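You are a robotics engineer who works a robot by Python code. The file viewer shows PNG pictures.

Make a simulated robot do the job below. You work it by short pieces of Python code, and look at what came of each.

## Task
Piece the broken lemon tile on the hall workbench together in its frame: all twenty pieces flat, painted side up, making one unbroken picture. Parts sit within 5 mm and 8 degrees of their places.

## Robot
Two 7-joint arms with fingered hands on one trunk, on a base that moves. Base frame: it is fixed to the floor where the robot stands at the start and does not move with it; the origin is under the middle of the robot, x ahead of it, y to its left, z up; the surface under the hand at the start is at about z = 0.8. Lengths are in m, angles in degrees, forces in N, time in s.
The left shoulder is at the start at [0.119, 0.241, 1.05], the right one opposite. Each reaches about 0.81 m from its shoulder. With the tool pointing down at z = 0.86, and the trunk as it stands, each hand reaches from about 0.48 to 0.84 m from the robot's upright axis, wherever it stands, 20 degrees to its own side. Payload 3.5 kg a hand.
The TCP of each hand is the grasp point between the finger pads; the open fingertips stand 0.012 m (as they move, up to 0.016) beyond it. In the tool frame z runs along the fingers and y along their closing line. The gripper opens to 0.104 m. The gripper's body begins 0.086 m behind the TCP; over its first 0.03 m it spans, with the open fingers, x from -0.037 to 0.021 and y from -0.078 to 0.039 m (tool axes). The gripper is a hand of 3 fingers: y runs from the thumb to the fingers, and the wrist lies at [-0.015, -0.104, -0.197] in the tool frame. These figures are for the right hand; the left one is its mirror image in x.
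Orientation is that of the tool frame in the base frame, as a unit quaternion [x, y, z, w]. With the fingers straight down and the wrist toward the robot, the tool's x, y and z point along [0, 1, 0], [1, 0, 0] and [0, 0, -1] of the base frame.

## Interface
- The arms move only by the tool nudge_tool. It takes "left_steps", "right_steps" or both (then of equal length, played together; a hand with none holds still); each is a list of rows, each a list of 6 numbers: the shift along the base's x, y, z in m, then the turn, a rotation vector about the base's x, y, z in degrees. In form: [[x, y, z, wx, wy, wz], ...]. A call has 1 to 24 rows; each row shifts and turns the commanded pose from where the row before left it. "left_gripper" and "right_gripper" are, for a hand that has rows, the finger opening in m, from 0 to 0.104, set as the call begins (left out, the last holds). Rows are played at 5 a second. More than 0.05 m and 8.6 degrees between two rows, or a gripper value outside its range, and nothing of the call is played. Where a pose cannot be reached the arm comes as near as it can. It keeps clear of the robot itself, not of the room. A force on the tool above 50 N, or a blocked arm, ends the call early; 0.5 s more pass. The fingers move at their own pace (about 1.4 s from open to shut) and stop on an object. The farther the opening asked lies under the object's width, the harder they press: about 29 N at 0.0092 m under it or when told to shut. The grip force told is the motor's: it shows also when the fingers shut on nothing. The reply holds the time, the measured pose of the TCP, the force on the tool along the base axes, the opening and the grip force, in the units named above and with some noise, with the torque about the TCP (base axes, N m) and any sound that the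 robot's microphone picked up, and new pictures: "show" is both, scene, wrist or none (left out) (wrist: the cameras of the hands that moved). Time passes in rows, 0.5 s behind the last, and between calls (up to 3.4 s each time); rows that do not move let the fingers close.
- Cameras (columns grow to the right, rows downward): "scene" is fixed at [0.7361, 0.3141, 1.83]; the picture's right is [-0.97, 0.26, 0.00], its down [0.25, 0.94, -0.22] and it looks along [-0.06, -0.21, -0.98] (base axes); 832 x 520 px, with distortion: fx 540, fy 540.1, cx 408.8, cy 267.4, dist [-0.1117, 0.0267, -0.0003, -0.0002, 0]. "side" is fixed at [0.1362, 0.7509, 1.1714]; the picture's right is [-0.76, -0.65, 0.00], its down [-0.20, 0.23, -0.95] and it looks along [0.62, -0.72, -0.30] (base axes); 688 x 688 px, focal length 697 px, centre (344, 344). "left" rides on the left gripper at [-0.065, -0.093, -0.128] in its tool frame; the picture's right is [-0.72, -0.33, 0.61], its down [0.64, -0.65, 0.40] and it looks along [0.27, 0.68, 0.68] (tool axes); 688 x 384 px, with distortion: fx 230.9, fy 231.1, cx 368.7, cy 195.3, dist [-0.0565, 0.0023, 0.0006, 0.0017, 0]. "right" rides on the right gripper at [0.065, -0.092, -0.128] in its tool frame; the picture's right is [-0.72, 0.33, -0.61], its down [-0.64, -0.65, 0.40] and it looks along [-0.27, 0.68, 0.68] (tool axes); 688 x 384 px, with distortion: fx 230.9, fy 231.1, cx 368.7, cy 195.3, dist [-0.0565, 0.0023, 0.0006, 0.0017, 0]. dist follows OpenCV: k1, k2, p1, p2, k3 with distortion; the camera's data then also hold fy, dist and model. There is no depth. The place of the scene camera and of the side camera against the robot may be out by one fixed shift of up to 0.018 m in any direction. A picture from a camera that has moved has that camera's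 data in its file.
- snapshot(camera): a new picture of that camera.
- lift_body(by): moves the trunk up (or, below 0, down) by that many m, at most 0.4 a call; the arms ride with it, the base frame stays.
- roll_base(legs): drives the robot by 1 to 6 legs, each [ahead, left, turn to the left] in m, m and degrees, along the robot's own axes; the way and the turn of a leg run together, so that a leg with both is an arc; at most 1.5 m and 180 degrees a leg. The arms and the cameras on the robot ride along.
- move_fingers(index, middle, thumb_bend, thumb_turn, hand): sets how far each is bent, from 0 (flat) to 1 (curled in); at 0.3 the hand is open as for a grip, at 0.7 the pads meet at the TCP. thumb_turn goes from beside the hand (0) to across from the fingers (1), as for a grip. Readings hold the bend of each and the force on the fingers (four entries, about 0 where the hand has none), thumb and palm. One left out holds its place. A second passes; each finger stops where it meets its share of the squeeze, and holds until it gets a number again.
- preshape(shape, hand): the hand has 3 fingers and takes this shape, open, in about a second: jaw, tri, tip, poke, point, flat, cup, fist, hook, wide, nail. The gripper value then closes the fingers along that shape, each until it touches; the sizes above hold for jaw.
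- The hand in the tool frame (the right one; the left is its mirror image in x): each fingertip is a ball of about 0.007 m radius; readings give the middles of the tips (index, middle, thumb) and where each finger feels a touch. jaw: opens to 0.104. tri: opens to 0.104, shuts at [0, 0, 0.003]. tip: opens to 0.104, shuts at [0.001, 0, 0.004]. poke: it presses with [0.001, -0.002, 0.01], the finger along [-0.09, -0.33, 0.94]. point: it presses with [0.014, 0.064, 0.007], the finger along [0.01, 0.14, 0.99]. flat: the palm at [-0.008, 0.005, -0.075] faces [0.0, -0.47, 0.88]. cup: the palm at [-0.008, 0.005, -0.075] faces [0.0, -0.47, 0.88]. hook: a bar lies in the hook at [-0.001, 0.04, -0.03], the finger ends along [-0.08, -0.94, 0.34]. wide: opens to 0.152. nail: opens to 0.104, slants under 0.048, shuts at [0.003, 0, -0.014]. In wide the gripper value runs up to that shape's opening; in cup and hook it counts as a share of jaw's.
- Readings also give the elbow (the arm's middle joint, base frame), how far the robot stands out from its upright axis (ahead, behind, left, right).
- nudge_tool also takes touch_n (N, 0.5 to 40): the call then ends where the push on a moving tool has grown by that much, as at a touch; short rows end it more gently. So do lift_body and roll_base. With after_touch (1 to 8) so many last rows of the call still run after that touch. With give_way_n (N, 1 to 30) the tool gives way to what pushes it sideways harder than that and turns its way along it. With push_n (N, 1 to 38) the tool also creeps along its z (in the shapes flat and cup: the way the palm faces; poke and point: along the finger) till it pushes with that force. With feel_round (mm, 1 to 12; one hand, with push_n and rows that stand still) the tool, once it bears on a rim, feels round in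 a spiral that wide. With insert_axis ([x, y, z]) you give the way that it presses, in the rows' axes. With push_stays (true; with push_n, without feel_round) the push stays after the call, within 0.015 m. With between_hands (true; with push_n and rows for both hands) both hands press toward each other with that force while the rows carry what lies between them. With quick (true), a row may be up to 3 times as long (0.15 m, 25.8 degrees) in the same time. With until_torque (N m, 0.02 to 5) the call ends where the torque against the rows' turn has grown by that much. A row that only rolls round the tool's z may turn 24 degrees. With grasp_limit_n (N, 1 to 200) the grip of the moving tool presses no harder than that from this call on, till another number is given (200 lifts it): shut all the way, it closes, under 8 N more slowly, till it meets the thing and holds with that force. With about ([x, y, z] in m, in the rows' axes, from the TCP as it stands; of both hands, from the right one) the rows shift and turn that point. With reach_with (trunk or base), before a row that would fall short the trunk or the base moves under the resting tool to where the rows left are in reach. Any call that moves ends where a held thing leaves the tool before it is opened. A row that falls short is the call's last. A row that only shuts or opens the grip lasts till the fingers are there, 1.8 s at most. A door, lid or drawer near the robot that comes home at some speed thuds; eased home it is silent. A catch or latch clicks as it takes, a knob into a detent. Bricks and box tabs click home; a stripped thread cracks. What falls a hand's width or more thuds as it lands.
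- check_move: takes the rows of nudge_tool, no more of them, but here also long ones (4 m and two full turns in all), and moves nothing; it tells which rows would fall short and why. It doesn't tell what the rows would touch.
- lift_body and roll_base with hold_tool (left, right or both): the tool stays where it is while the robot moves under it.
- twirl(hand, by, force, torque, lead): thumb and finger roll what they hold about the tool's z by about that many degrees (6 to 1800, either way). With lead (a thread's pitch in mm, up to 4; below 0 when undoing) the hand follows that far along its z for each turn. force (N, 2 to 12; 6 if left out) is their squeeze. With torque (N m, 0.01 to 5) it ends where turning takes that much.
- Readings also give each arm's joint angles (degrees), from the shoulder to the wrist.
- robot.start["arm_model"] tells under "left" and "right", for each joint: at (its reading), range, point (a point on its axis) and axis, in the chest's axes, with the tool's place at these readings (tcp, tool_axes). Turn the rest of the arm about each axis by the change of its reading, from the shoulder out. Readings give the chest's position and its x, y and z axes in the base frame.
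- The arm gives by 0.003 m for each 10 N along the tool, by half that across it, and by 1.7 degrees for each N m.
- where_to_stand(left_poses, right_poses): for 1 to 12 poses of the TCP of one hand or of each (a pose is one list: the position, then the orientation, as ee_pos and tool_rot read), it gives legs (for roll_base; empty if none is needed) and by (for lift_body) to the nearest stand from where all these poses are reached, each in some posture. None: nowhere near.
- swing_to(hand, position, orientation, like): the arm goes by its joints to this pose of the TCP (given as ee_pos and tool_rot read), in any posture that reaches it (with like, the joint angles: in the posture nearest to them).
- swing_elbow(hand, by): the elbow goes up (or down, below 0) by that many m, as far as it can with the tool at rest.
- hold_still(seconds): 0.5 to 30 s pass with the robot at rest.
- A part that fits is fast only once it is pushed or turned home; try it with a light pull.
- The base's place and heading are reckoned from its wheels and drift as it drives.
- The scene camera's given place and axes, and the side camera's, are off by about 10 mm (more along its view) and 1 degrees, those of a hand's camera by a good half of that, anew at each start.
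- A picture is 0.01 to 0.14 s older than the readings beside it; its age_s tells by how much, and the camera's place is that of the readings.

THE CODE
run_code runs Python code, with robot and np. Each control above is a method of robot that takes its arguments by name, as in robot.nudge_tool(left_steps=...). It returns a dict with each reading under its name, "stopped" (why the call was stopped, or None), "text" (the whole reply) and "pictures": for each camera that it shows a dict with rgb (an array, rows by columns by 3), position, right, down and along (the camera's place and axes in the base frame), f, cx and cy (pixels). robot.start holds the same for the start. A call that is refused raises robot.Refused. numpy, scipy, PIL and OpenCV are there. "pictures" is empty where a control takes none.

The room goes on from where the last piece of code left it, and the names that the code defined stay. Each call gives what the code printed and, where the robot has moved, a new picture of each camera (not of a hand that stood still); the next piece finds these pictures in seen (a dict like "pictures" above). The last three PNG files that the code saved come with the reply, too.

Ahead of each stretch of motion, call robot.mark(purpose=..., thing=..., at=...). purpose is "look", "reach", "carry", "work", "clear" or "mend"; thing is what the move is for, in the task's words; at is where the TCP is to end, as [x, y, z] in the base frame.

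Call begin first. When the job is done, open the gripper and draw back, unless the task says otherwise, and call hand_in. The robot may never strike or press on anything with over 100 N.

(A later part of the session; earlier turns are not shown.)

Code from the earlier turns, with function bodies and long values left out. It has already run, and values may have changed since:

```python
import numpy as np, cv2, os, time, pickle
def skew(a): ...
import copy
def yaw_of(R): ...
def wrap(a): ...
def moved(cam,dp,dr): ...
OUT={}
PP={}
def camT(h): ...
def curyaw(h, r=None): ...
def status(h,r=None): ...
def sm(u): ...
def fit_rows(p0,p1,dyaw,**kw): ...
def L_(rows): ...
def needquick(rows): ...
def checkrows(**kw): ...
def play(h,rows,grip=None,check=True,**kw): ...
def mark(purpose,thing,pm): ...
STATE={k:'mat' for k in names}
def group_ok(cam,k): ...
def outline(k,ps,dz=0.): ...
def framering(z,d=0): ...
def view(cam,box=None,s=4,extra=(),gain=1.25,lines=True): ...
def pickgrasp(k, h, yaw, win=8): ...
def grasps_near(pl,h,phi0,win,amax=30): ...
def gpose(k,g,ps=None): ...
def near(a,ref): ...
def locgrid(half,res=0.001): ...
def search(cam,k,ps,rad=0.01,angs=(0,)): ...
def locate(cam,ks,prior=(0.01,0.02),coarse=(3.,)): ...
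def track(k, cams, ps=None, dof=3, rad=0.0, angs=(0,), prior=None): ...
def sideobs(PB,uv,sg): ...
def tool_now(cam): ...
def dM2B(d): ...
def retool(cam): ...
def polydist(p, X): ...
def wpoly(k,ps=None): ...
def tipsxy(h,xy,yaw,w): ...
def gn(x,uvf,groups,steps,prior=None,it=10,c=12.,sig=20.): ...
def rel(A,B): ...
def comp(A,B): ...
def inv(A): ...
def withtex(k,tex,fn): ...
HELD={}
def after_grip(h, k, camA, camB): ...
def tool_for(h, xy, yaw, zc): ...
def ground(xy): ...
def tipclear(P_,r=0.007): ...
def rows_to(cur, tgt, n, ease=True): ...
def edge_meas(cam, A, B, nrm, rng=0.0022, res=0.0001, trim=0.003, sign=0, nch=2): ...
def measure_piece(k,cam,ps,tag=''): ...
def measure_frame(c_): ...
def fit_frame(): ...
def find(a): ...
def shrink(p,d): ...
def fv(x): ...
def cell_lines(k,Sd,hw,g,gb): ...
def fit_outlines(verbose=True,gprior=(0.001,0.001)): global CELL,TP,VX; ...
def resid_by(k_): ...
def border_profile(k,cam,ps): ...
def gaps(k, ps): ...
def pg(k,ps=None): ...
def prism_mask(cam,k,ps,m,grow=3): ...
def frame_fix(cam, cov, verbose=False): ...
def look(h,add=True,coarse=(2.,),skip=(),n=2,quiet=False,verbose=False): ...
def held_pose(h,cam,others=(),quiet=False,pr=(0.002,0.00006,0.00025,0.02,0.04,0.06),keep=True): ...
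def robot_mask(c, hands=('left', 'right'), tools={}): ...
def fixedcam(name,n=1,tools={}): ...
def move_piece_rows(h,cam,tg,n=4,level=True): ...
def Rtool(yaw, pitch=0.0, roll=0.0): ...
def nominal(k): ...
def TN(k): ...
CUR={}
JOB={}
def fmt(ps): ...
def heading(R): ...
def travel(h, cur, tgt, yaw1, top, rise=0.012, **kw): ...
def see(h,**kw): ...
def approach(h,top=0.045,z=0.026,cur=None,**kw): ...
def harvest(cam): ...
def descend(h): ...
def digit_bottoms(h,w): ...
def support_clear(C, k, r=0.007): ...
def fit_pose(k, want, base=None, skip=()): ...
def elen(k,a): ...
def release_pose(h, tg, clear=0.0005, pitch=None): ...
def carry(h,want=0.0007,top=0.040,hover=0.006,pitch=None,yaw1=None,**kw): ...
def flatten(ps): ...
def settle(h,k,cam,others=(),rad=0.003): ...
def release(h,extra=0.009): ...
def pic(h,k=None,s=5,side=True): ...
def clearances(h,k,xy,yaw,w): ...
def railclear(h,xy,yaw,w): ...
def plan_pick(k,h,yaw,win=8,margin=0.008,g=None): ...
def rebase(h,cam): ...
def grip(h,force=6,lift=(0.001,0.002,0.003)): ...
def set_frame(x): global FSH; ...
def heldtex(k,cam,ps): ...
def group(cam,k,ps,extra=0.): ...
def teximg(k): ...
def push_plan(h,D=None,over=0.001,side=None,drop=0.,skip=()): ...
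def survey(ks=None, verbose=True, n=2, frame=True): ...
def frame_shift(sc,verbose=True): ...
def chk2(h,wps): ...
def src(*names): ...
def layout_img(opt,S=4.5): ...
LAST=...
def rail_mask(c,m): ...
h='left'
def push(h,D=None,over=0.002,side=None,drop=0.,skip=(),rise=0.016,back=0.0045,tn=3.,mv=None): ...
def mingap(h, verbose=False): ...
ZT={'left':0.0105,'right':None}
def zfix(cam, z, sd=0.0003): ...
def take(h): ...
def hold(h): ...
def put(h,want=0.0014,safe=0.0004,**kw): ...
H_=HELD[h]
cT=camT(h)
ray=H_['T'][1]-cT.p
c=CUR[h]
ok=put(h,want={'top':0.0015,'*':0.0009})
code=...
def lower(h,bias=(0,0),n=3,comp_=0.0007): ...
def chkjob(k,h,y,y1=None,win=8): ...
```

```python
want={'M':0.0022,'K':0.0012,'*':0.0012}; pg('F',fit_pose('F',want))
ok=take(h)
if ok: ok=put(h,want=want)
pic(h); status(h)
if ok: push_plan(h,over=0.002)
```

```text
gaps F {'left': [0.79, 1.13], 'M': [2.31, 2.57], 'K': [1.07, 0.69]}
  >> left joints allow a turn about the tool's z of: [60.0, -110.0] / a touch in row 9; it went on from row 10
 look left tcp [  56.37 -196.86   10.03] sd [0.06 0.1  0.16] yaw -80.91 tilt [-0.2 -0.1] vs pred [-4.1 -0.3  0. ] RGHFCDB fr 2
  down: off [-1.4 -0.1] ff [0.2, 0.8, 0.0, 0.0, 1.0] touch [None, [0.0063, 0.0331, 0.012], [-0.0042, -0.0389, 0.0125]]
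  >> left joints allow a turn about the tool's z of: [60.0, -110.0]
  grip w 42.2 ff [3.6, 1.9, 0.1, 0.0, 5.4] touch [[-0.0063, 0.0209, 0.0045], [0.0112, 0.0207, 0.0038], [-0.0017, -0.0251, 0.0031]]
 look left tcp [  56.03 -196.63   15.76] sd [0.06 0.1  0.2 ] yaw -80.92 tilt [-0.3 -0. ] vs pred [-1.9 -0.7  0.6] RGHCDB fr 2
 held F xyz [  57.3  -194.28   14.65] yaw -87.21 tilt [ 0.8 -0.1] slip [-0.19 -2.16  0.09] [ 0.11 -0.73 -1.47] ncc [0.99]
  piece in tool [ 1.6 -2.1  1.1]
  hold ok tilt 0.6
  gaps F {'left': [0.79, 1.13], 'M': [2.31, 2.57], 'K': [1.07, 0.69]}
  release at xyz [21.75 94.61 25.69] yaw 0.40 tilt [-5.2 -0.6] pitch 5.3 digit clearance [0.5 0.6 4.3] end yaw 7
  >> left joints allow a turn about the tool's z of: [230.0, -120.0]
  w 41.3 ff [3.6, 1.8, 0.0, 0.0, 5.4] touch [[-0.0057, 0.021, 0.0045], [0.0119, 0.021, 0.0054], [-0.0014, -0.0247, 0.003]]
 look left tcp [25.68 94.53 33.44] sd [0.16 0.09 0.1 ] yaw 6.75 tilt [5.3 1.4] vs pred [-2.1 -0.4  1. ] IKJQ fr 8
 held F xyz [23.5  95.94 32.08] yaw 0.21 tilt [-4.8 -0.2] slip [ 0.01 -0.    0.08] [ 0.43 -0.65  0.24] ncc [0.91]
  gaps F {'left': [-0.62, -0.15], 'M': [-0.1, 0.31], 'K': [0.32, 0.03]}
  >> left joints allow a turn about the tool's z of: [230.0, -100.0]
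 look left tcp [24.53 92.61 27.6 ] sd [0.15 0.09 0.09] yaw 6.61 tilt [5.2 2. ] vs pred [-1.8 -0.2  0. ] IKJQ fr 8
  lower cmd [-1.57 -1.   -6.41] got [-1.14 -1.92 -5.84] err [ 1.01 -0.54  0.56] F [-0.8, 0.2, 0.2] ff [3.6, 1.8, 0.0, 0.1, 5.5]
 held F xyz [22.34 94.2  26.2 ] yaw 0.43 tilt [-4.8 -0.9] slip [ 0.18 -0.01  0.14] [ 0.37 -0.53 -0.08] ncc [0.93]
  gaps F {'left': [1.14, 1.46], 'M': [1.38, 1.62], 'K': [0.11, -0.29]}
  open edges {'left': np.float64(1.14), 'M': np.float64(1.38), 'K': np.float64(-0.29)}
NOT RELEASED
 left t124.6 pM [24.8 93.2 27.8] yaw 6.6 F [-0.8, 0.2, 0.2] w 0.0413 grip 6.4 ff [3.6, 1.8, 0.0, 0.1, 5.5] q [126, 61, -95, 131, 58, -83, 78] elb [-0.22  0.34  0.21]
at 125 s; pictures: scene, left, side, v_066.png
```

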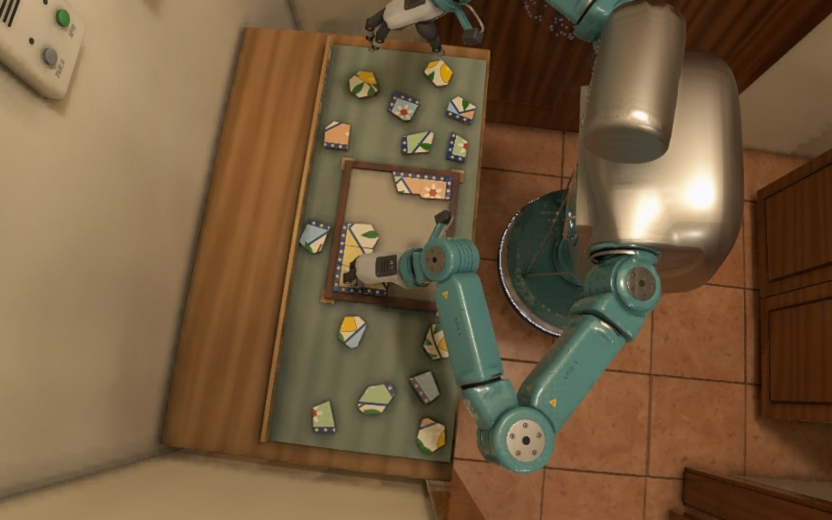

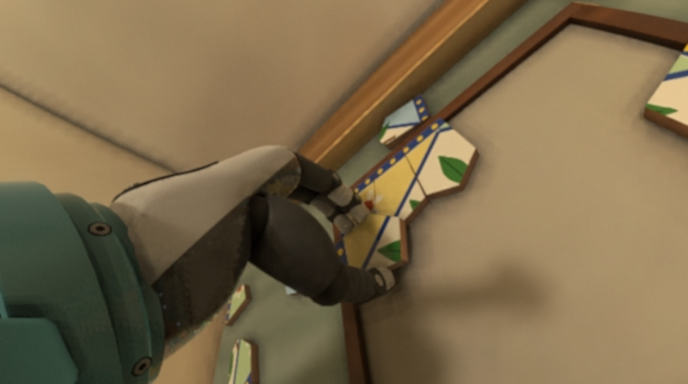

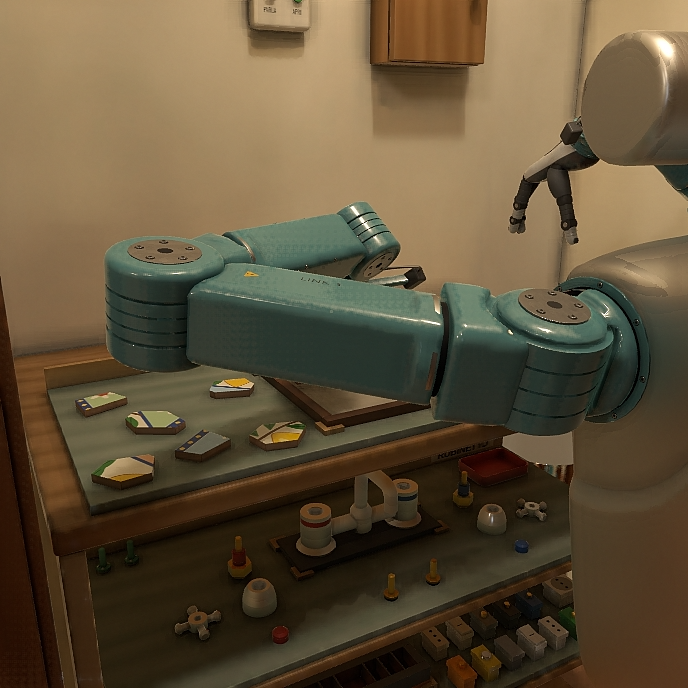

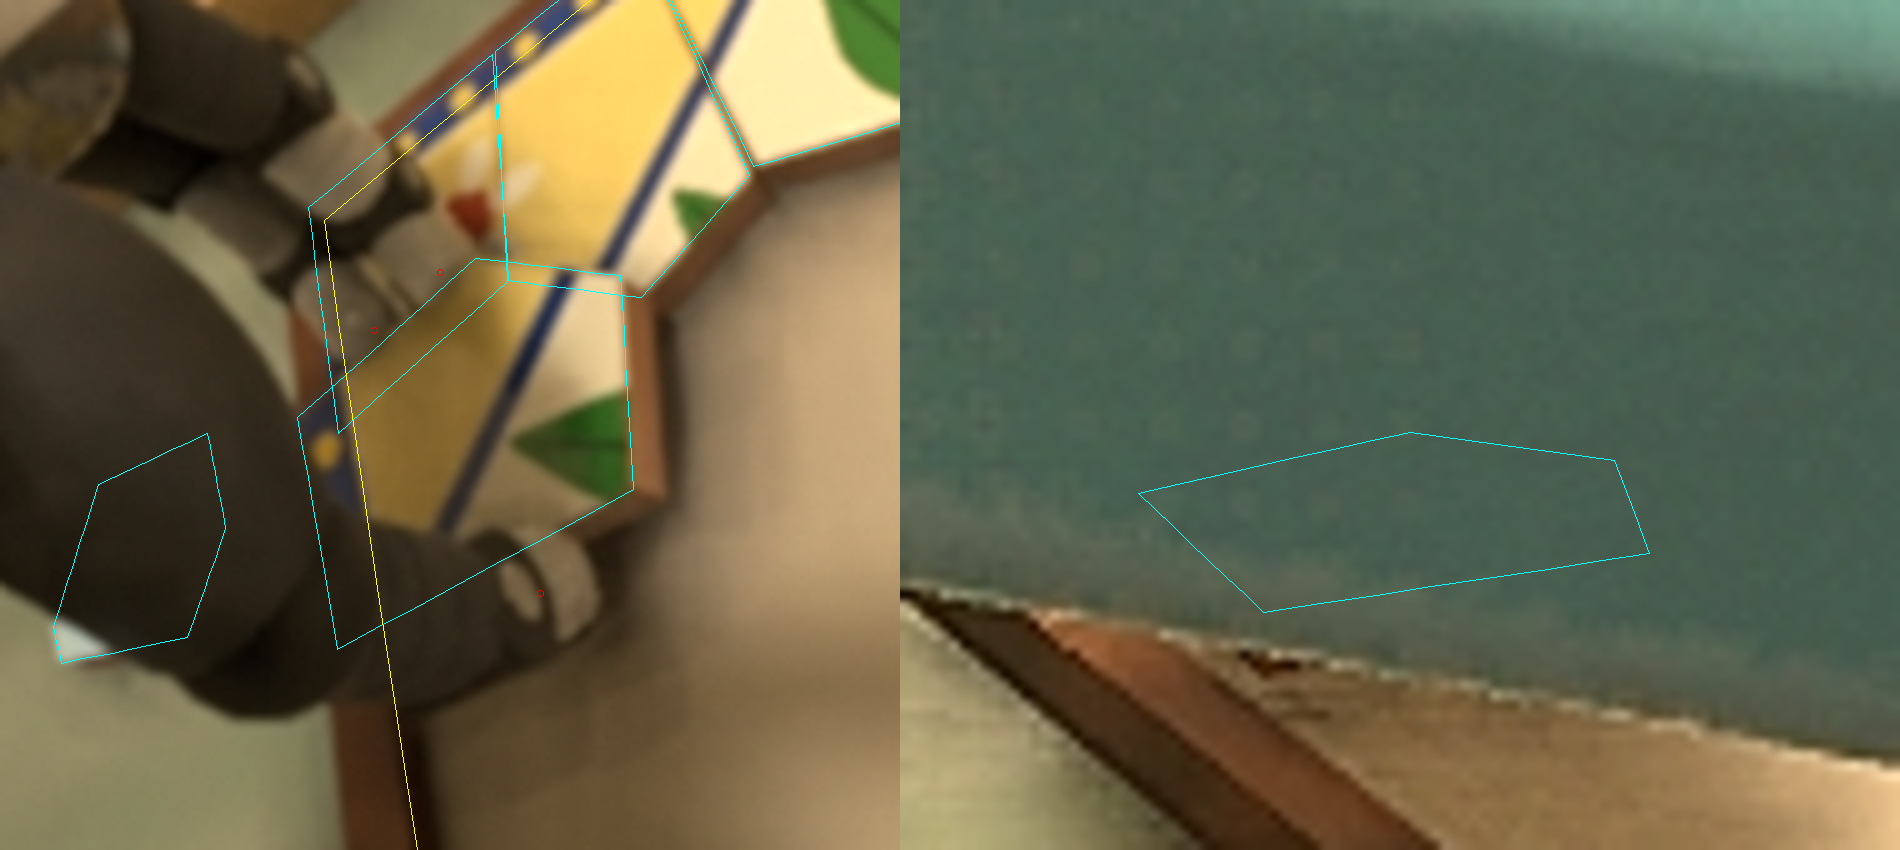

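```python
JOB[h]['want']={'M':0.0035,'K':0.0018,'*':0.0012}
cam=lower(h)
if mingap(h,True)>0.0004:
    release(h); push_plan(h,over=0.002); pic(h,side=False)
```

```text
>> left joints allow a turn about the tool's z of: [230.0, -100.0]
 look left tcp [22.66 92.7  27.19] sd [0.14 0.09 0.09] yaw 6.68 tilt [5.3 1.5] vs pred [-0.7  0.1  1.1] IKJQ fr 8
  lower cmd [-1.46  0.17 -0.57] got [-1.87  0.09 -0.41] err [ 0.29 -0.16  0.16] F [0.3, 0.1, -0.7] ff [3.5, 1.8, 0.1, 0.0, 5.4]
 held F xyz [20.47 94.21 25.81] yaw 0.43 tilt [-4.9 -0.7] slip [ 0.11 -0.01  0.11] [ 0.29 -0.27 -0.02] ncc [0.94]
  gaps F {'left': [1.15, 1.47], 'M': [3.22, 3.46], 'K': [1.48, 1.09]}
  open edges {'left': np.float64(1.15), 'M': np.float64(3.22), 'K': np.float64(1.09)}
  >> left joints allow a turn about the tool's z of: [230.0, -100.0]
 look left tcp [22.81 92.71 27.48] sd [0.14 0.09 0.09] yaw 6.70 tilt [5.3 1.5] vs pred [-0.6  0.1  1.1] IKJQ fr 8
  lies F xyz [22.08 92.81 17.1 ] yaw -0.41 tilt [0. 0.] ncc [0.89] | free xyz [22.1  92.47 17.06] yaw -1.55 tilt [0.7 2. ] [0.89]
  gaps F {'left': [2.29, 3.21], 'M': [1.81, 2.69], 'K': [-0.47, -0.44]}
  drift [ 1.2  -1.45  0.  ] ff [0.1, 0.0, 0.0, 0.0, 0.0]
  push with thumb gap to it [5.9] tip z [26.1 27.3 21.7] need [1.91 2.85] move [3.8 3.8]
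at 127 s; pictures: scene, left, side, v_067.png
```

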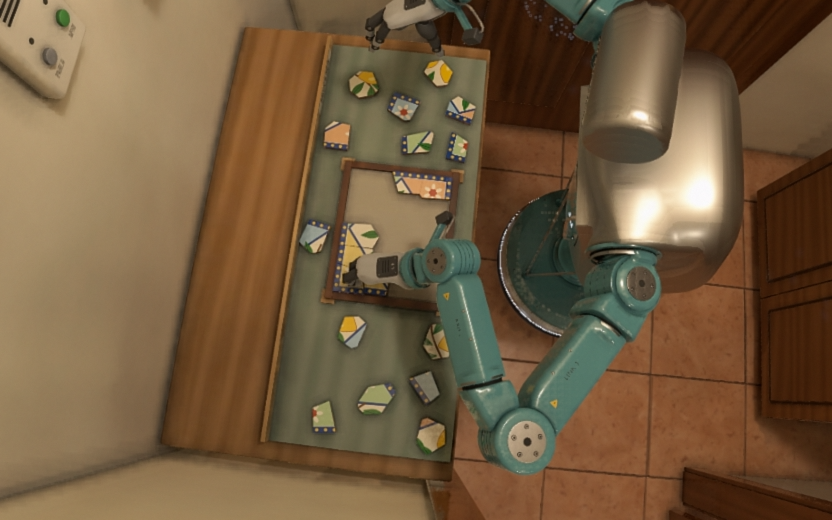

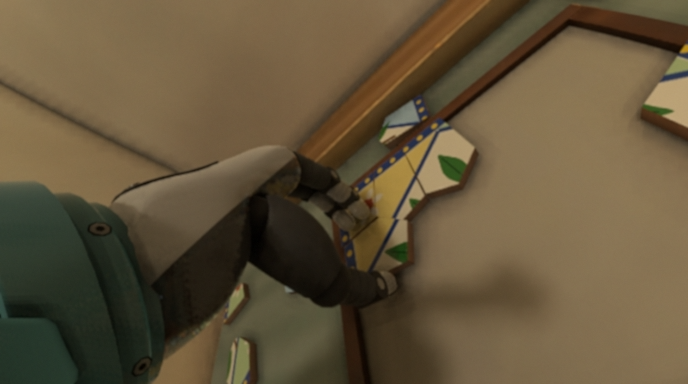

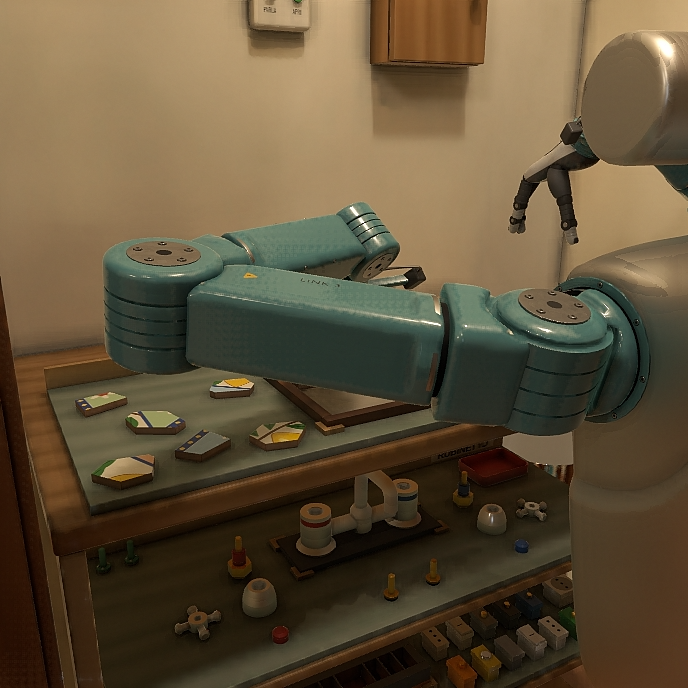

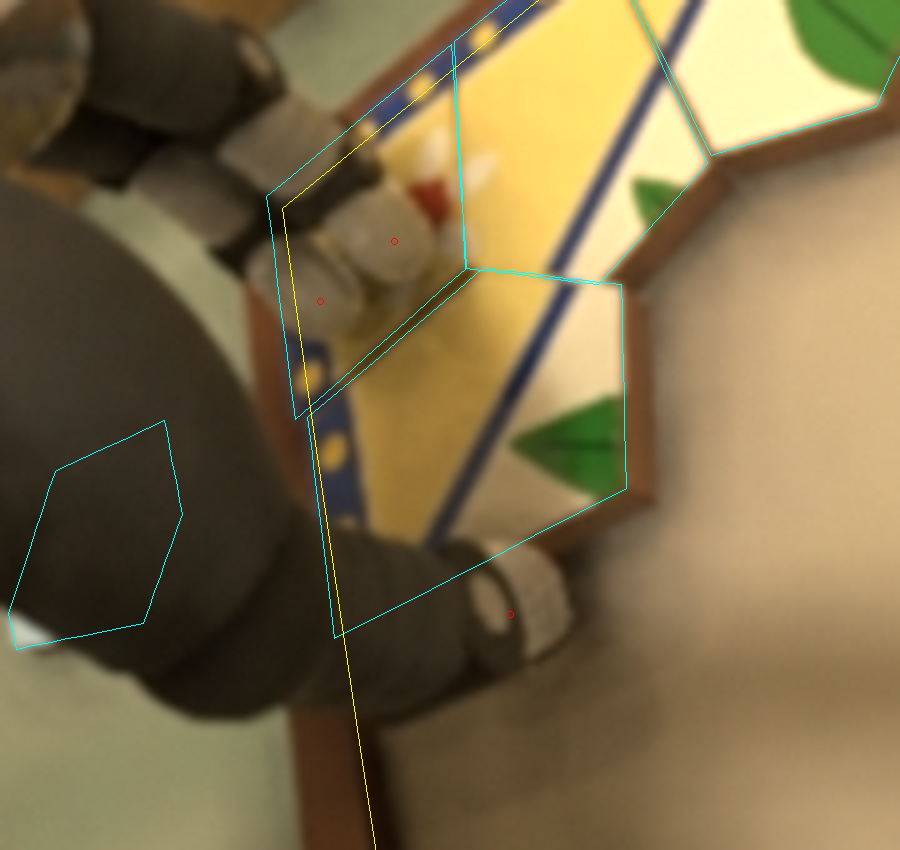

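```python
cam=push(h,over=0.002,tn=3.5,mv=(0.0036,0.0056)); STATE['F']='set'; status(h); pic(h,side=False)
c=copy.copy(cam)
for k in 'KIM':
    if group(c,k,PP[k]):
        ps,_,gg=track(k,[c]); print(k,((ps[1]-PP[k][1])*1e3).round(2),np.degrees(yaw_of(ps[0])-yaw_of(PP[k][0])).round(2),round(gg[0]['ncc'],2))
```

```text
push with thumb gap to it [5.9] tip z [26.1 27.3 21.7] need [1.91 2.85] move [3.8 3.8]
  >> left joints allow a turn about the tool's z of: [230.0, -120.0]
 look left tcp [27.9  97.79 42.22] sd [0.14 0.09 0.09] yaw 6.71 tilt [5.3 1.5] vs pred [-0.5 -0.2  1. ] IKMJQ fr 8
  lies F xyz [24.12 95.04 17.1 ] yaw -0.51 tilt [0. 0.] ncc [0.89] | free xyz [23.85 95.04 17.07] yaw -0.33 tilt [1.9 1.1] [0.89]
  gaps F {'left': [0.03, 1.02], 'M': [-0.55, 0.41], 'K': [-0.53, -0.45]}
  ff [0.0, 0.0, 0.0, 0.0, 0.0]
 left t129.6 pM [28.  98.5 41.3] yaw 6.8 F [0.7, 0.6, -0.2] w 0.0503 grip 0.1 ff [0.0, 0.0, 0.0, 0.0, 0.0] q [127, 62, -93, 130, 60, -83, 76] elb [-0.23  0.34  0.21]
K [-0.   -0.11  0.  ] 0.04 0.93
I [-0.    0.02  0.  ] 0.06 0.92
M [0.08 0.1  0.  ] -0.14 0.89
at 130 s; pictures: scene, left, side, v_068.png
```

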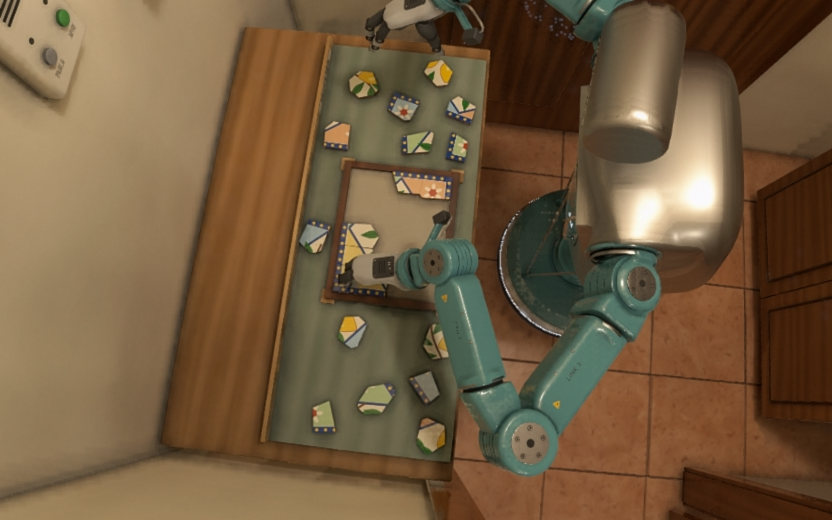

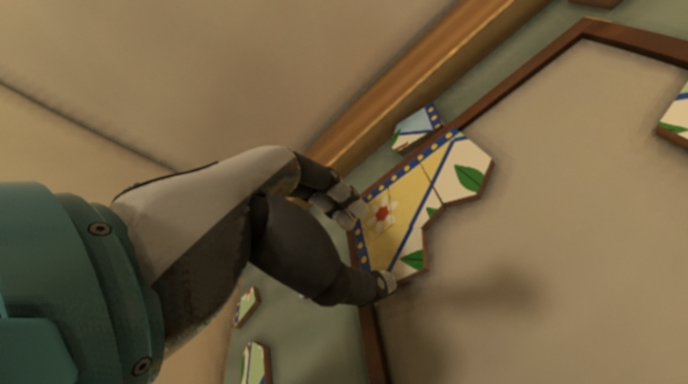

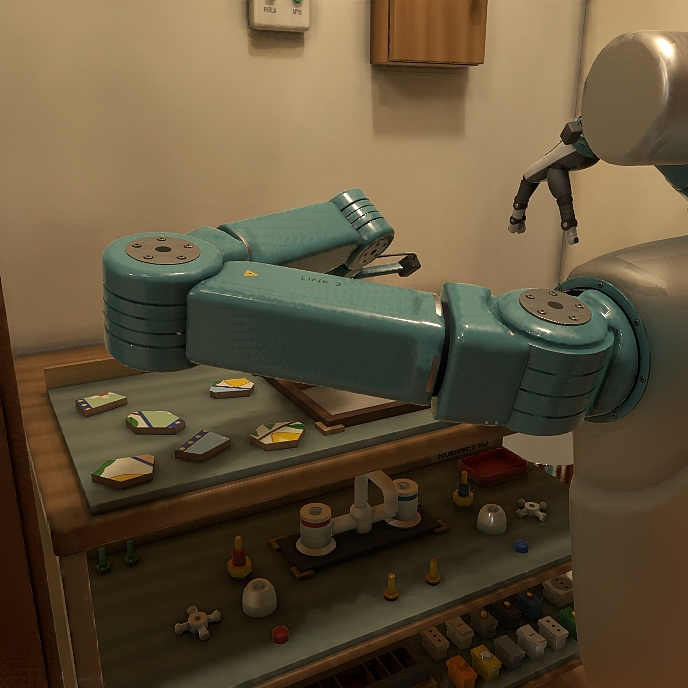

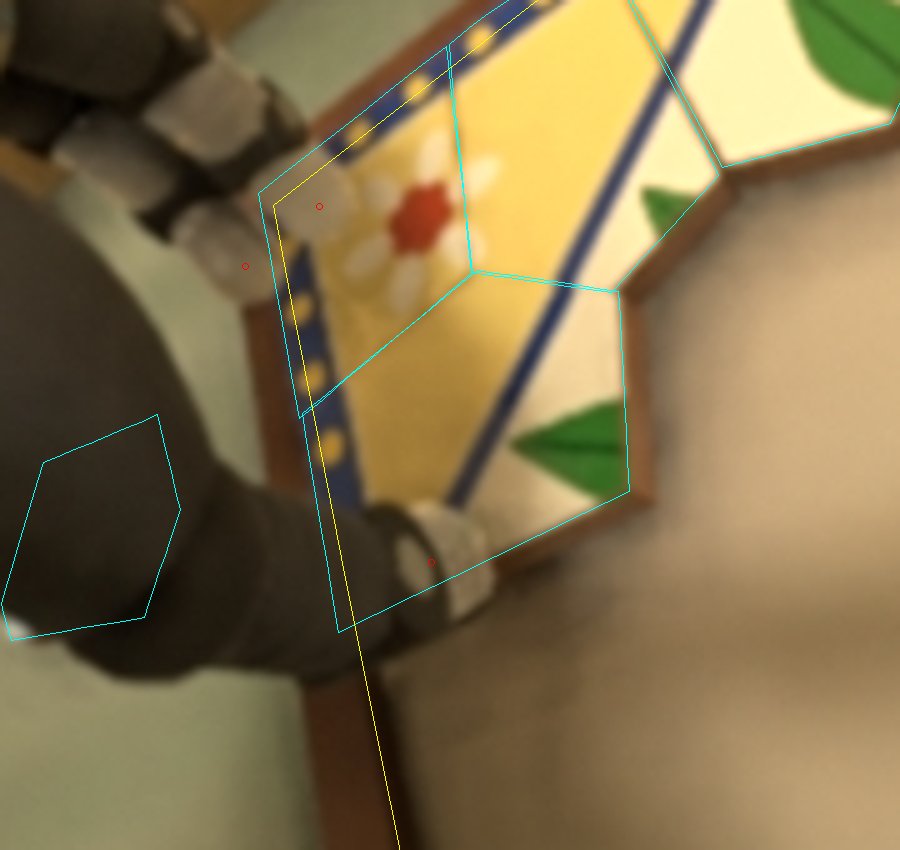

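```python
def opts(k,h,y,win=10,n=10,minrail=0.003):
    th=np.degrees(yaw_of(PP[k][0])); gs=sorted(grasps_near(OUT[k],h,y-th,win),key=lambda g:g['sc']); out=[]
    for g in gs:
        xy,yw=gpose(k,g); own,oth=clearances(h,k,xy,yw,g['w']+0.008); rc=railclear(h,xy,yw,g['w']+0.008)
        if rc>minrail:
            print(len(out),'yaw %.0f e %.0f w %.1f sc %.0f mg %.1f dy %.1f'%(near(yw,y),g['e']*1e3,g['w']*1e3,g['sc'],g['mg']*1e3,g['dy']*1e3),g['ang'],(oth*1e3).round(1),'rail %.1f'%(rc*1e3)); out.append(g)
        if len(out)>=n: break
    return out
gs=opts('J',h,80); print((wpoly('J')*1e3).round(1)); gs2=opts('J',h,-102,n=5)
```

```text
0 yaw 78 e 2 w 59.2 sc 19 mg 5.8 dy 0.4 (-25, 25, -1) [43.5 26.9 20.1] rail 4.4
1 yaw 80 e 1 w 59.3 sc 20 mg 6.2 dy 0.7 (-27, 23, 1) [43.1 26.4 22.6] rail 5.6
2 yaw 81 e 1 w 59.4 sc 20 mg 5.7 dy 0.4 (-28, 22, 2) [42.5 25.7 23.3] rail 6.6
3 yaw 79 e 2 w 59.3 sc 21 mg 6.1 dy 0.1 (-26, 24, 0) [42.8 26.2 20.8] rail 5.5
4 yaw 77 e 2 w 59.2 sc 22 mg 5.1 dy 0.7 (-24, 26, -2) [44.2 27.6 19.4] rail 3.3
5 yaw 82 e 0 w 59.5 sc 22 mg 6.1 dy 1.0 (-29, 21, 3) [42.8 25.9 25. ] rail 6.7
6 yaw 79 e 1 w 59.2 sc 22 mg 5.4 dy 1.0 (-26, 24, 0) [43.8 27.1 21.8] rail 4.5
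7 yaw 83 e 0 w 59.6 sc 22 mg 5.4 dy 0.7 (-30, 20, 4) [42.1 25.2 25.8] rail 7.8
8 yaw 77 e 3 w 59.2 sc 23 mg 6.2 dy -0.2 (-24, 26, -2) [43.2 26.6 18.4] rail 4.3
9 yaw 76 e 3 w 59.2 sc 23 mg 5.5 dy 0.1 (-23, 27, -3) [43.9 27.4 17.6] rail 3.3
[[182.2  36.6]
 [167.9 -10.5]
 [125.9  -2.3]
 [138.5  52.3]
 [156.   56.4]]
0 yaw -99 e -11 w 59.7 sc 28 mg 5.8 dy 0.6 (-2, -2, -22) [ 7.1 23.9 26.9] rail 20.9
1 yaw -97 e -10 w 59.8 sc 28 mg 6.1 dy 1.2 (-4, -4, -20) [ 9.6 26.5 26.3] rail 21.8
2 yaw -98 e -11 w 59.5 sc 28 mg 6.5 dy 0.9 (-3, -3, -21) [ 7.9 24.7 26.1] rail 21.9
3 yaw -99 e -12 w 59.3 sc 28 mg 6.0 dy 0.6 (-2, -2, -22) [ 6.1 22.9 25.8] rail 22.0
4 yaw -96 e -9 w 60.1 sc 29 mg 5.8 dy 1.5 (-5, -5, -19) [11.4 28.3 26.6] rail 20.2
at 130 s; pictures: none, as the robot has not moved
```

```python
code='''
def grip(h,force=6,lift=(0.001,0.002,0.003)):
    J=JOB[h]; k=J['k']; camA=CUR[h]; tex=heldtex(k,camA,PP[k]); T=rel(camA.tool,PP[k]); aw=J.get('away',(0,0))
    mark('carry',TN(k),np.r_[nominal(k)[1][:2],0.026])
    r=play(h,[[0]*6]*3+[list(dM2B(np.r_[np.array(aw)*z/sum(lift),z]))+[0,0,0] for z in lift],grip=0.0,grasp_limit_n=force,check=False); J['wg']=r[h+'_gripper_width']
    print('  grip w %.1f'%(J['wg']*1e3),'ff',r[h+'_finger forces'][:5],'touch',r.get(h+'_touch'))
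    HELD[h]=dict(k=k,tex=tex,T=T,T0=T); STATE[k]='held'; cam=see(h,add=False)
    s,ps=withtex(k,tex,lambda:search(cam,k,comp(cam.tool,T),0.006,(-8,-4,0,4,8))); HELD[h]['T']=rel(cam.tool,ps)
    held_pose(h,cam,pr=(0.003,0.002,0.0008,0.06,0.06,0.1))
    print('  piece in tool',(HELD[h]['T'][1]*1e3).round(1)); rebase(h,cam); return cam
'''
open('lib21.py','a').write(code); exec(code)
J=plan_pick('J',h,81,g=gs[2]); J['away']=(-0.002,0); cam=approach(h); status(h); sc=survey(frame=False); pg('F'); pic(h)
```

```text
pick J left xy [152.9  23.1] yaw 81.0 w 59.4 sc 20 ang (-28, 22, 2) e 1 mg 6 dy 0.4 clear own [3.1 2.9 4. ] others [42.5 25.7 23.3] rail 7
  >> left joints allow a turn about the tool's z of: [180.0, -20.0]
 look left tcp [152.61  22.95  28.15] sd [0.34 0.49 0.66] yaw 81.06 tilt [-0.1  0.3] vs pred [-1.8 -2.1 -0.1] J fr 2
  piece off by [-0.04  0.06  0.  ] [0.93] hand off by [-0.3 -0.1]
 left t132.3 pM [152.1  23.   27.2] yaw 81.3 F [0.6, 0.4, 0.2] w 0.0658 grip 0.0 ff [0.0, 0.0, 0.0, 0.0, 0.0] q [127, 7, -108, 56, 81, -107, 123] elb [-0.09  0.1   0.24]
 survey F(-0.04 -0.34 0.37|0.97) K(-0.04 -0.14 0.14|0.94) M(-0.04 0.03 -0.07|0.97) O(-0.01 -0.00 -0.02|0.96) R(0.00 0.01 -0.03|0.97)
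  gaps F {'left': [0.5, 1.23], 'M': [-0.28, 0.34], 'K': [-0.64, -0.67]}
at 132 s; pictures: scene, left, side, v_069.png
```

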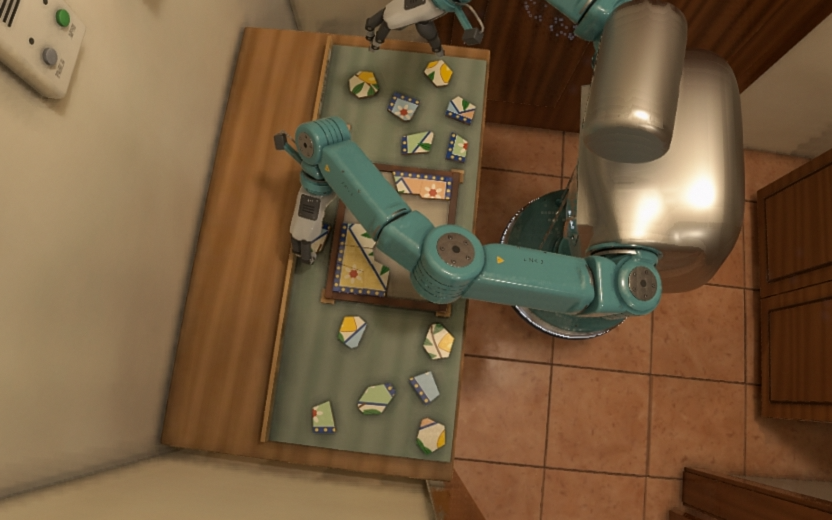

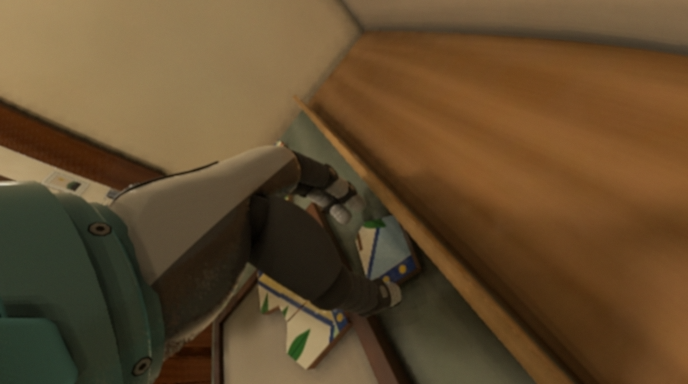

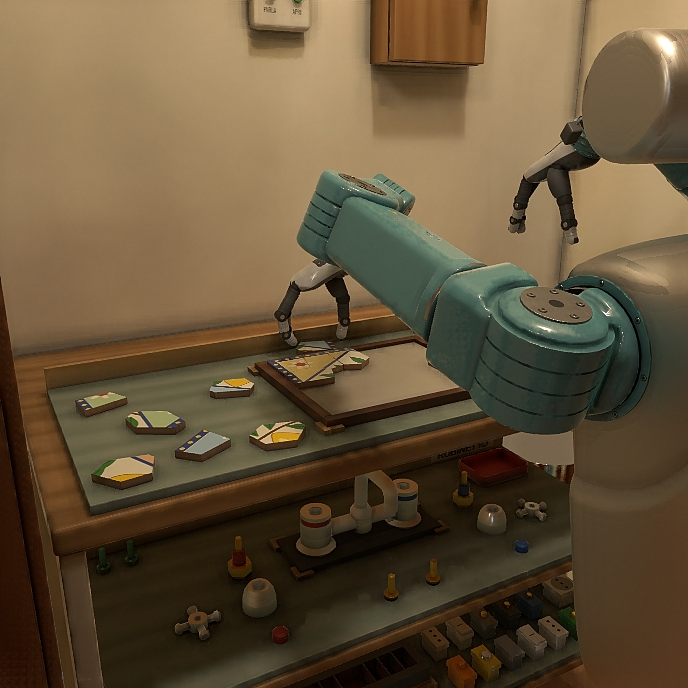

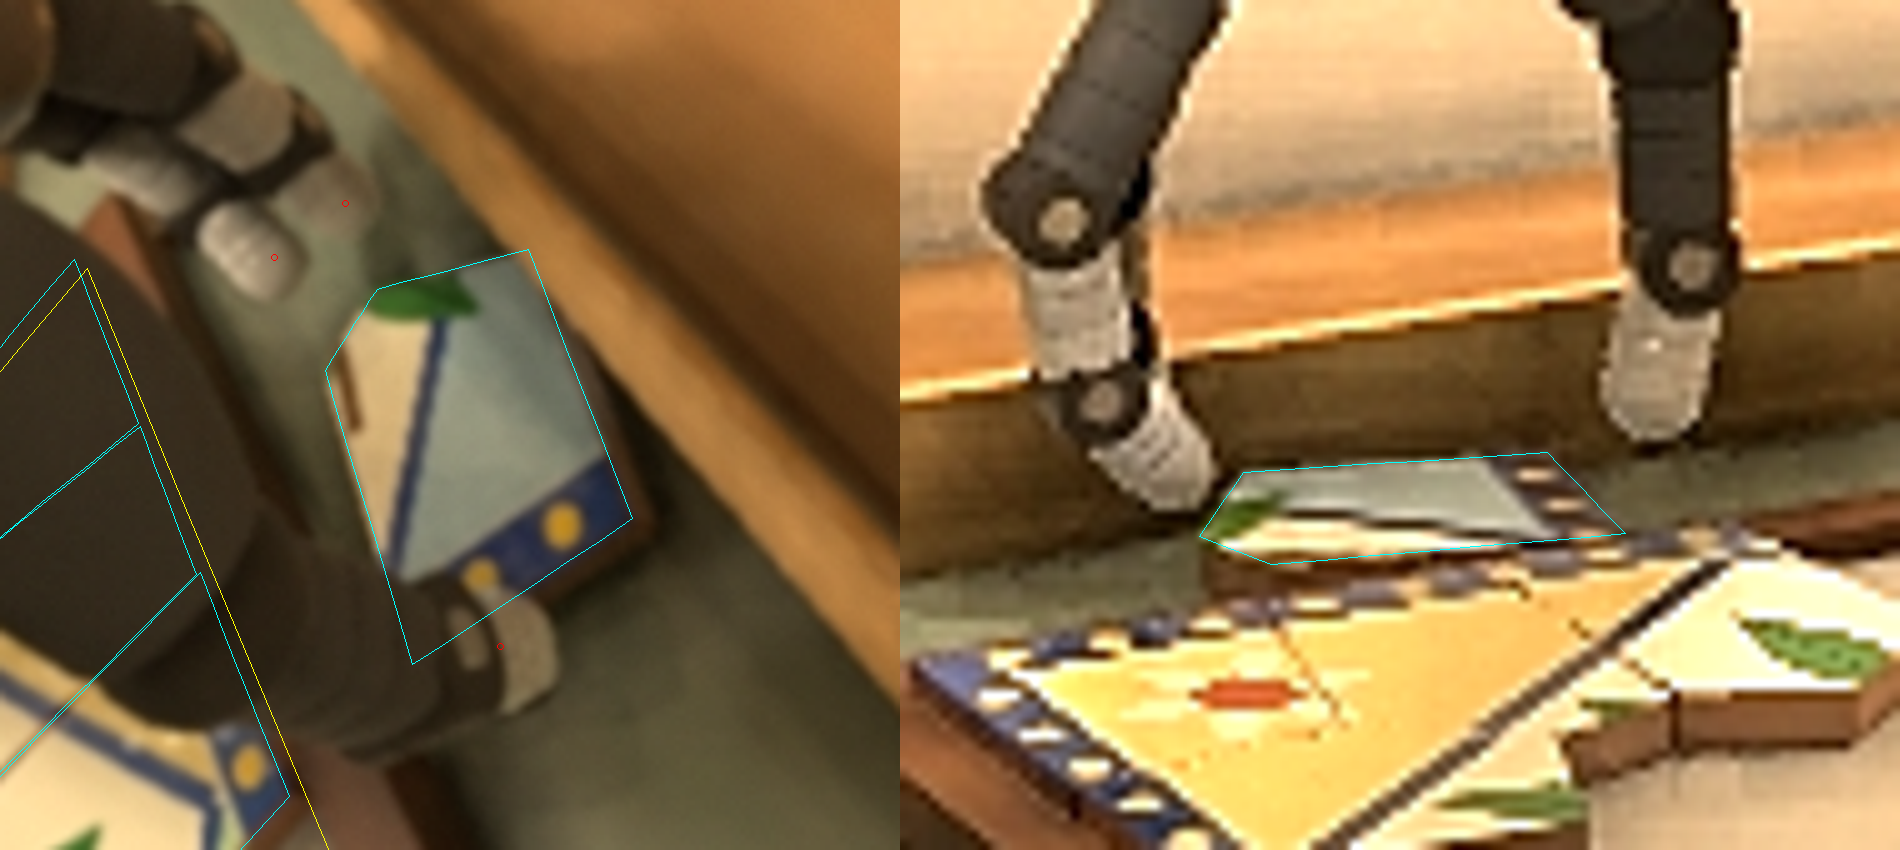

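```python
ok=take(h); pic(h); status(h)
```

```text
>> left joints allow a turn about the tool's z of: [180.0, -20.0] / a touch in row 9; it went on from row 10
 look left tcp [153.22  23.57  10.89] sd [0.41 0.54 0.69] yaw 81.15 tilt [-0.1 -0.2] vs pred [-0.6 -1.2  0.8] J fr 2
  down: off [0.3 0.5] ff [0.1, 0.6, 0.0, 0.0, 0.0] touch [None, [0.0077, 0.0402, 0.0123], None]
  z fixed [153.04  23.81  10.56]
  >> left joints allow a turn about the tool's z of: [180.0, -20.0]
  grip w 54.7 ff [3.0, 2.1, 0.1, 0.0, 5.4] touch [[-0.0031, 0.0291, 0.0045], [0.0088, 0.0298, 0.0041], [0.0001, -0.0305, 0.0035]]
 look left tcp [151.46  23.16  15.36] sd [0.76 1.23 0.98] yaw 81.07 tilt [-0.2 -0.2] vs pred [-0.  0.  0.]  fr 2
 held J xyz [151.79  22.17  13.83] yaw 168.45 tilt [2.  0.1] slip [ 0.14  0.7  -0.03] [ 0.34  1.86 -0.28] ncc [0.98]
  piece in tool [-0.5 -0.9  1.5]
  hold ok tilt 1.8
 left t136.7 pM [150.2  23.9  15.4] yaw 81.3 F [-0.1, -0.1, -0.7] w 0.0547 grip 6.4 ff [3.0, 2.1, 0.1, 0.0, 5.4] q [127, 8, -110, 58, 82, -105, 125] elb [-0.09  0.11  0.24]
at 137 s; pictures: scene, left, side, v_070.png
```

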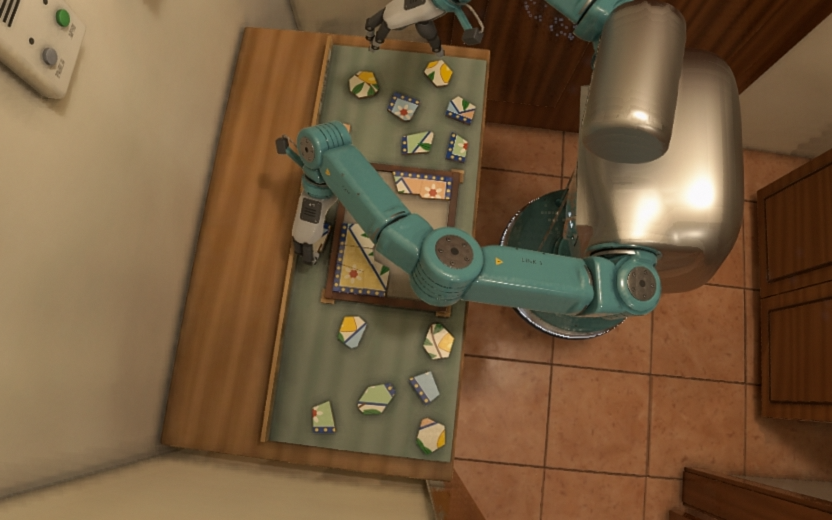

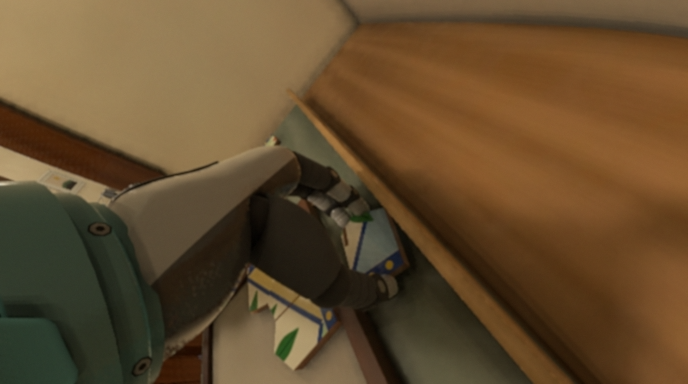

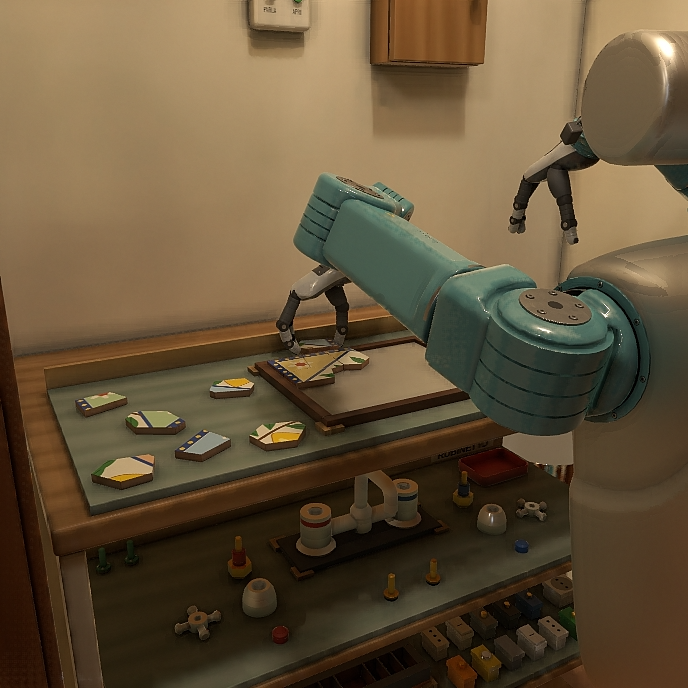

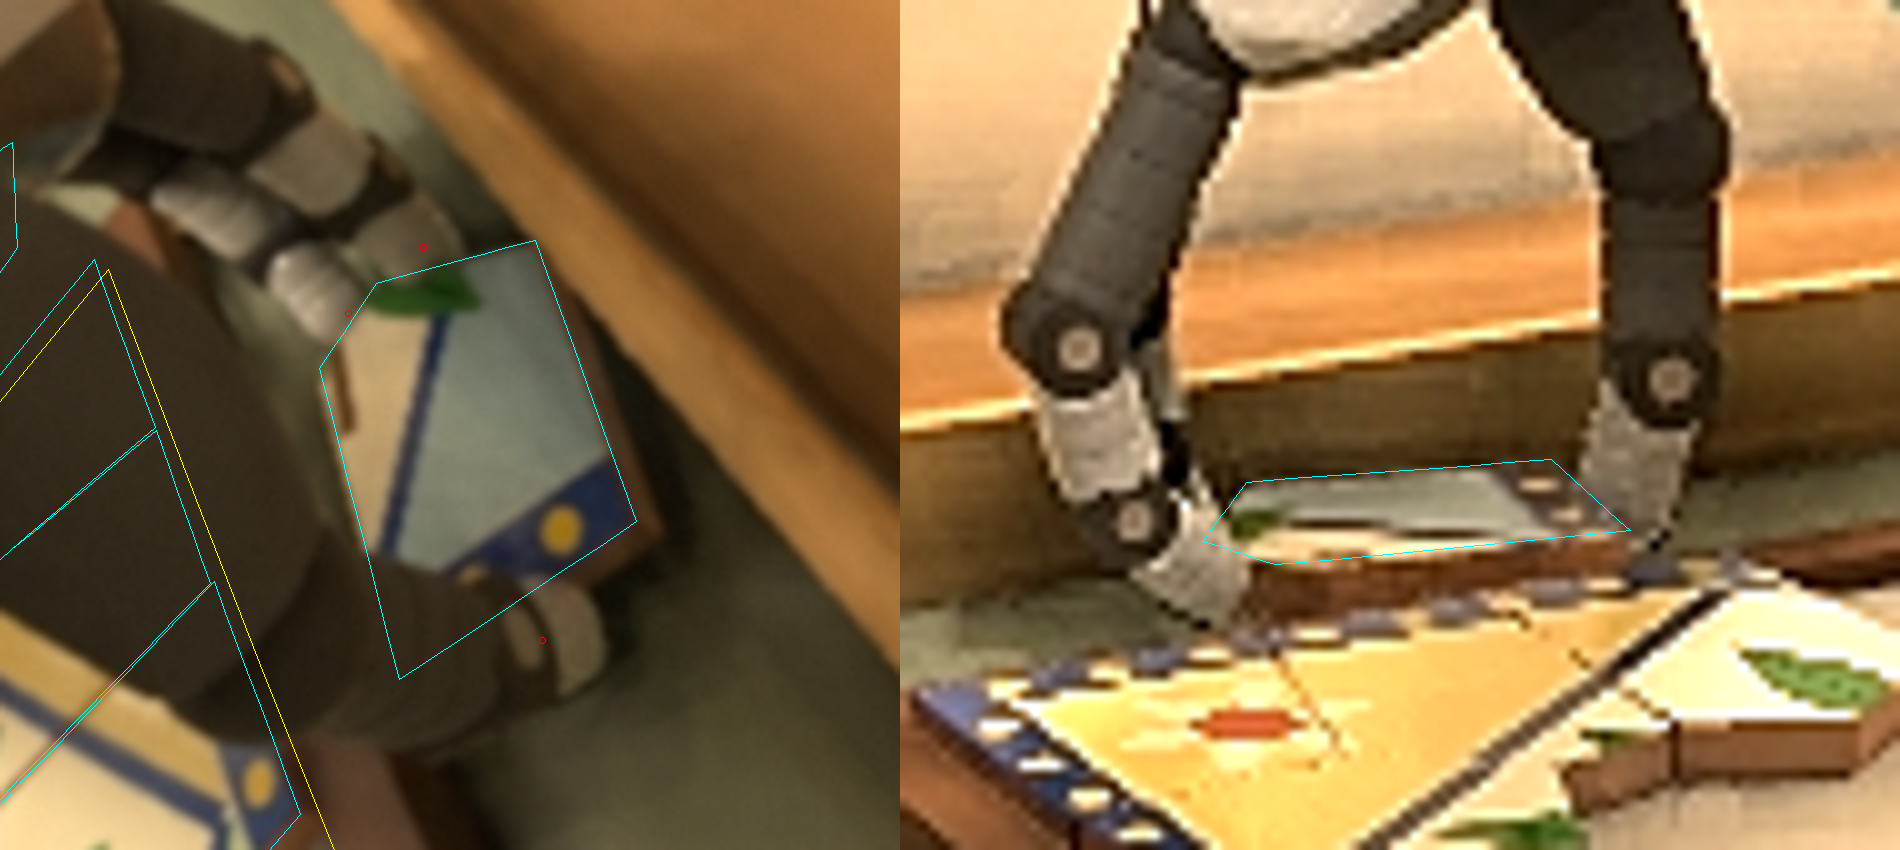

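```python
ok=put(h,want={'left':0.0024,'*':0.0016},yaw1=-88); pic(h); status(h)
if ok: push_plan(h,over=0.002)
```

```text
gaps J {'left': [2.16, 2.64], 'F': [1.78, 1.42]}
  release at xyz [-21.53  94.96  23.19] yaw -1.29 tilt [ 0.  -0.6] pitch -0.6 digit clearance [5.2 4.7 0.5] end yaw -88
  >> left joints allow a turn about the tool's z of: [140.0, -220.0]
  w 54.7 ff [4.1, 2.2, 0.0, 0.0, 5.5] touch [[-0.0042, 0.028, 0.0038], [0.0094, 0.0294, 0.0041], [-0.001, -0.0309, 0.0032]]
 look left tcp [-22.12  95.14  32.98] sd [0.12 0.16 0.3 ] yaw -88.45 tilt [-2.   0.2] vs pred [-0.9 -1.1  0.3] NOR fr 11
 held J xyz [-22.74  96.09  31.03] yaw -0.90 tilt [0.1 0.3] slip [-0.05 -0.04  0.44] [-0.73  0.02 -0.15] ncc [0.96]
  gaps J {'left': [1.19, 1.38], 'F': [3.26, 2.52]}
STOPPED: stopped in row 4 (left hand): the force on the tool changed by as much as was asked; the commanded pose now lies on the row's line, as far along as the tool got
  >> left joints allow a turn about the tool's z of: [140.0, -220.0] / stopped in row 4 (left hand): the force on the tool changed by as much as was asked; the commanded pose now lies on the row's line, as far along as the tool got
 look left tcp [-21.45  94.24  24.2 ] sd [0.12 0.18 0.32] yaw -88.94 tilt [-2.   0.4] vs pred [-0.9 -1.4  0.4] NOR fr 11
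  lower cmd [ 0.69 -0.66 -8.38] got [ 0.67 -0.9  -8.79] err [-0.53  0.25 -0.4 ] F [-0.6, -0.1, 0.3] ff [4.1, 2.2, 0.1, 0.0, 6.5]
 held J xyz [-22.15  95.2   22.29] yaw -1.20 tilt [0.2 0. ] slip [-0.14 -0.03  0.4 ] [-0.66  0.03 -0.34] ncc [0.96]
  gaps J {'left': [1.95, 2.36], 'F': [2.48, 2.02]}
  open edges {'left': np.float64(1.95), 'F': 9.0}
NOT RELEASED
 left t143.1 pM [-22.4  94.4  24. ] yaw -89.0 F [-0.6, -0.1, 0.3] w 0.0547 grip 6.7 ff [4.1, 2.2, 0.1, 0.0, 6.5] q [125, 64, -96, 103, 126, -72, -53] elb [-0.23  0.35  0.2 ]
at 143 s; pictures: scene, left, side, v_071.png
```

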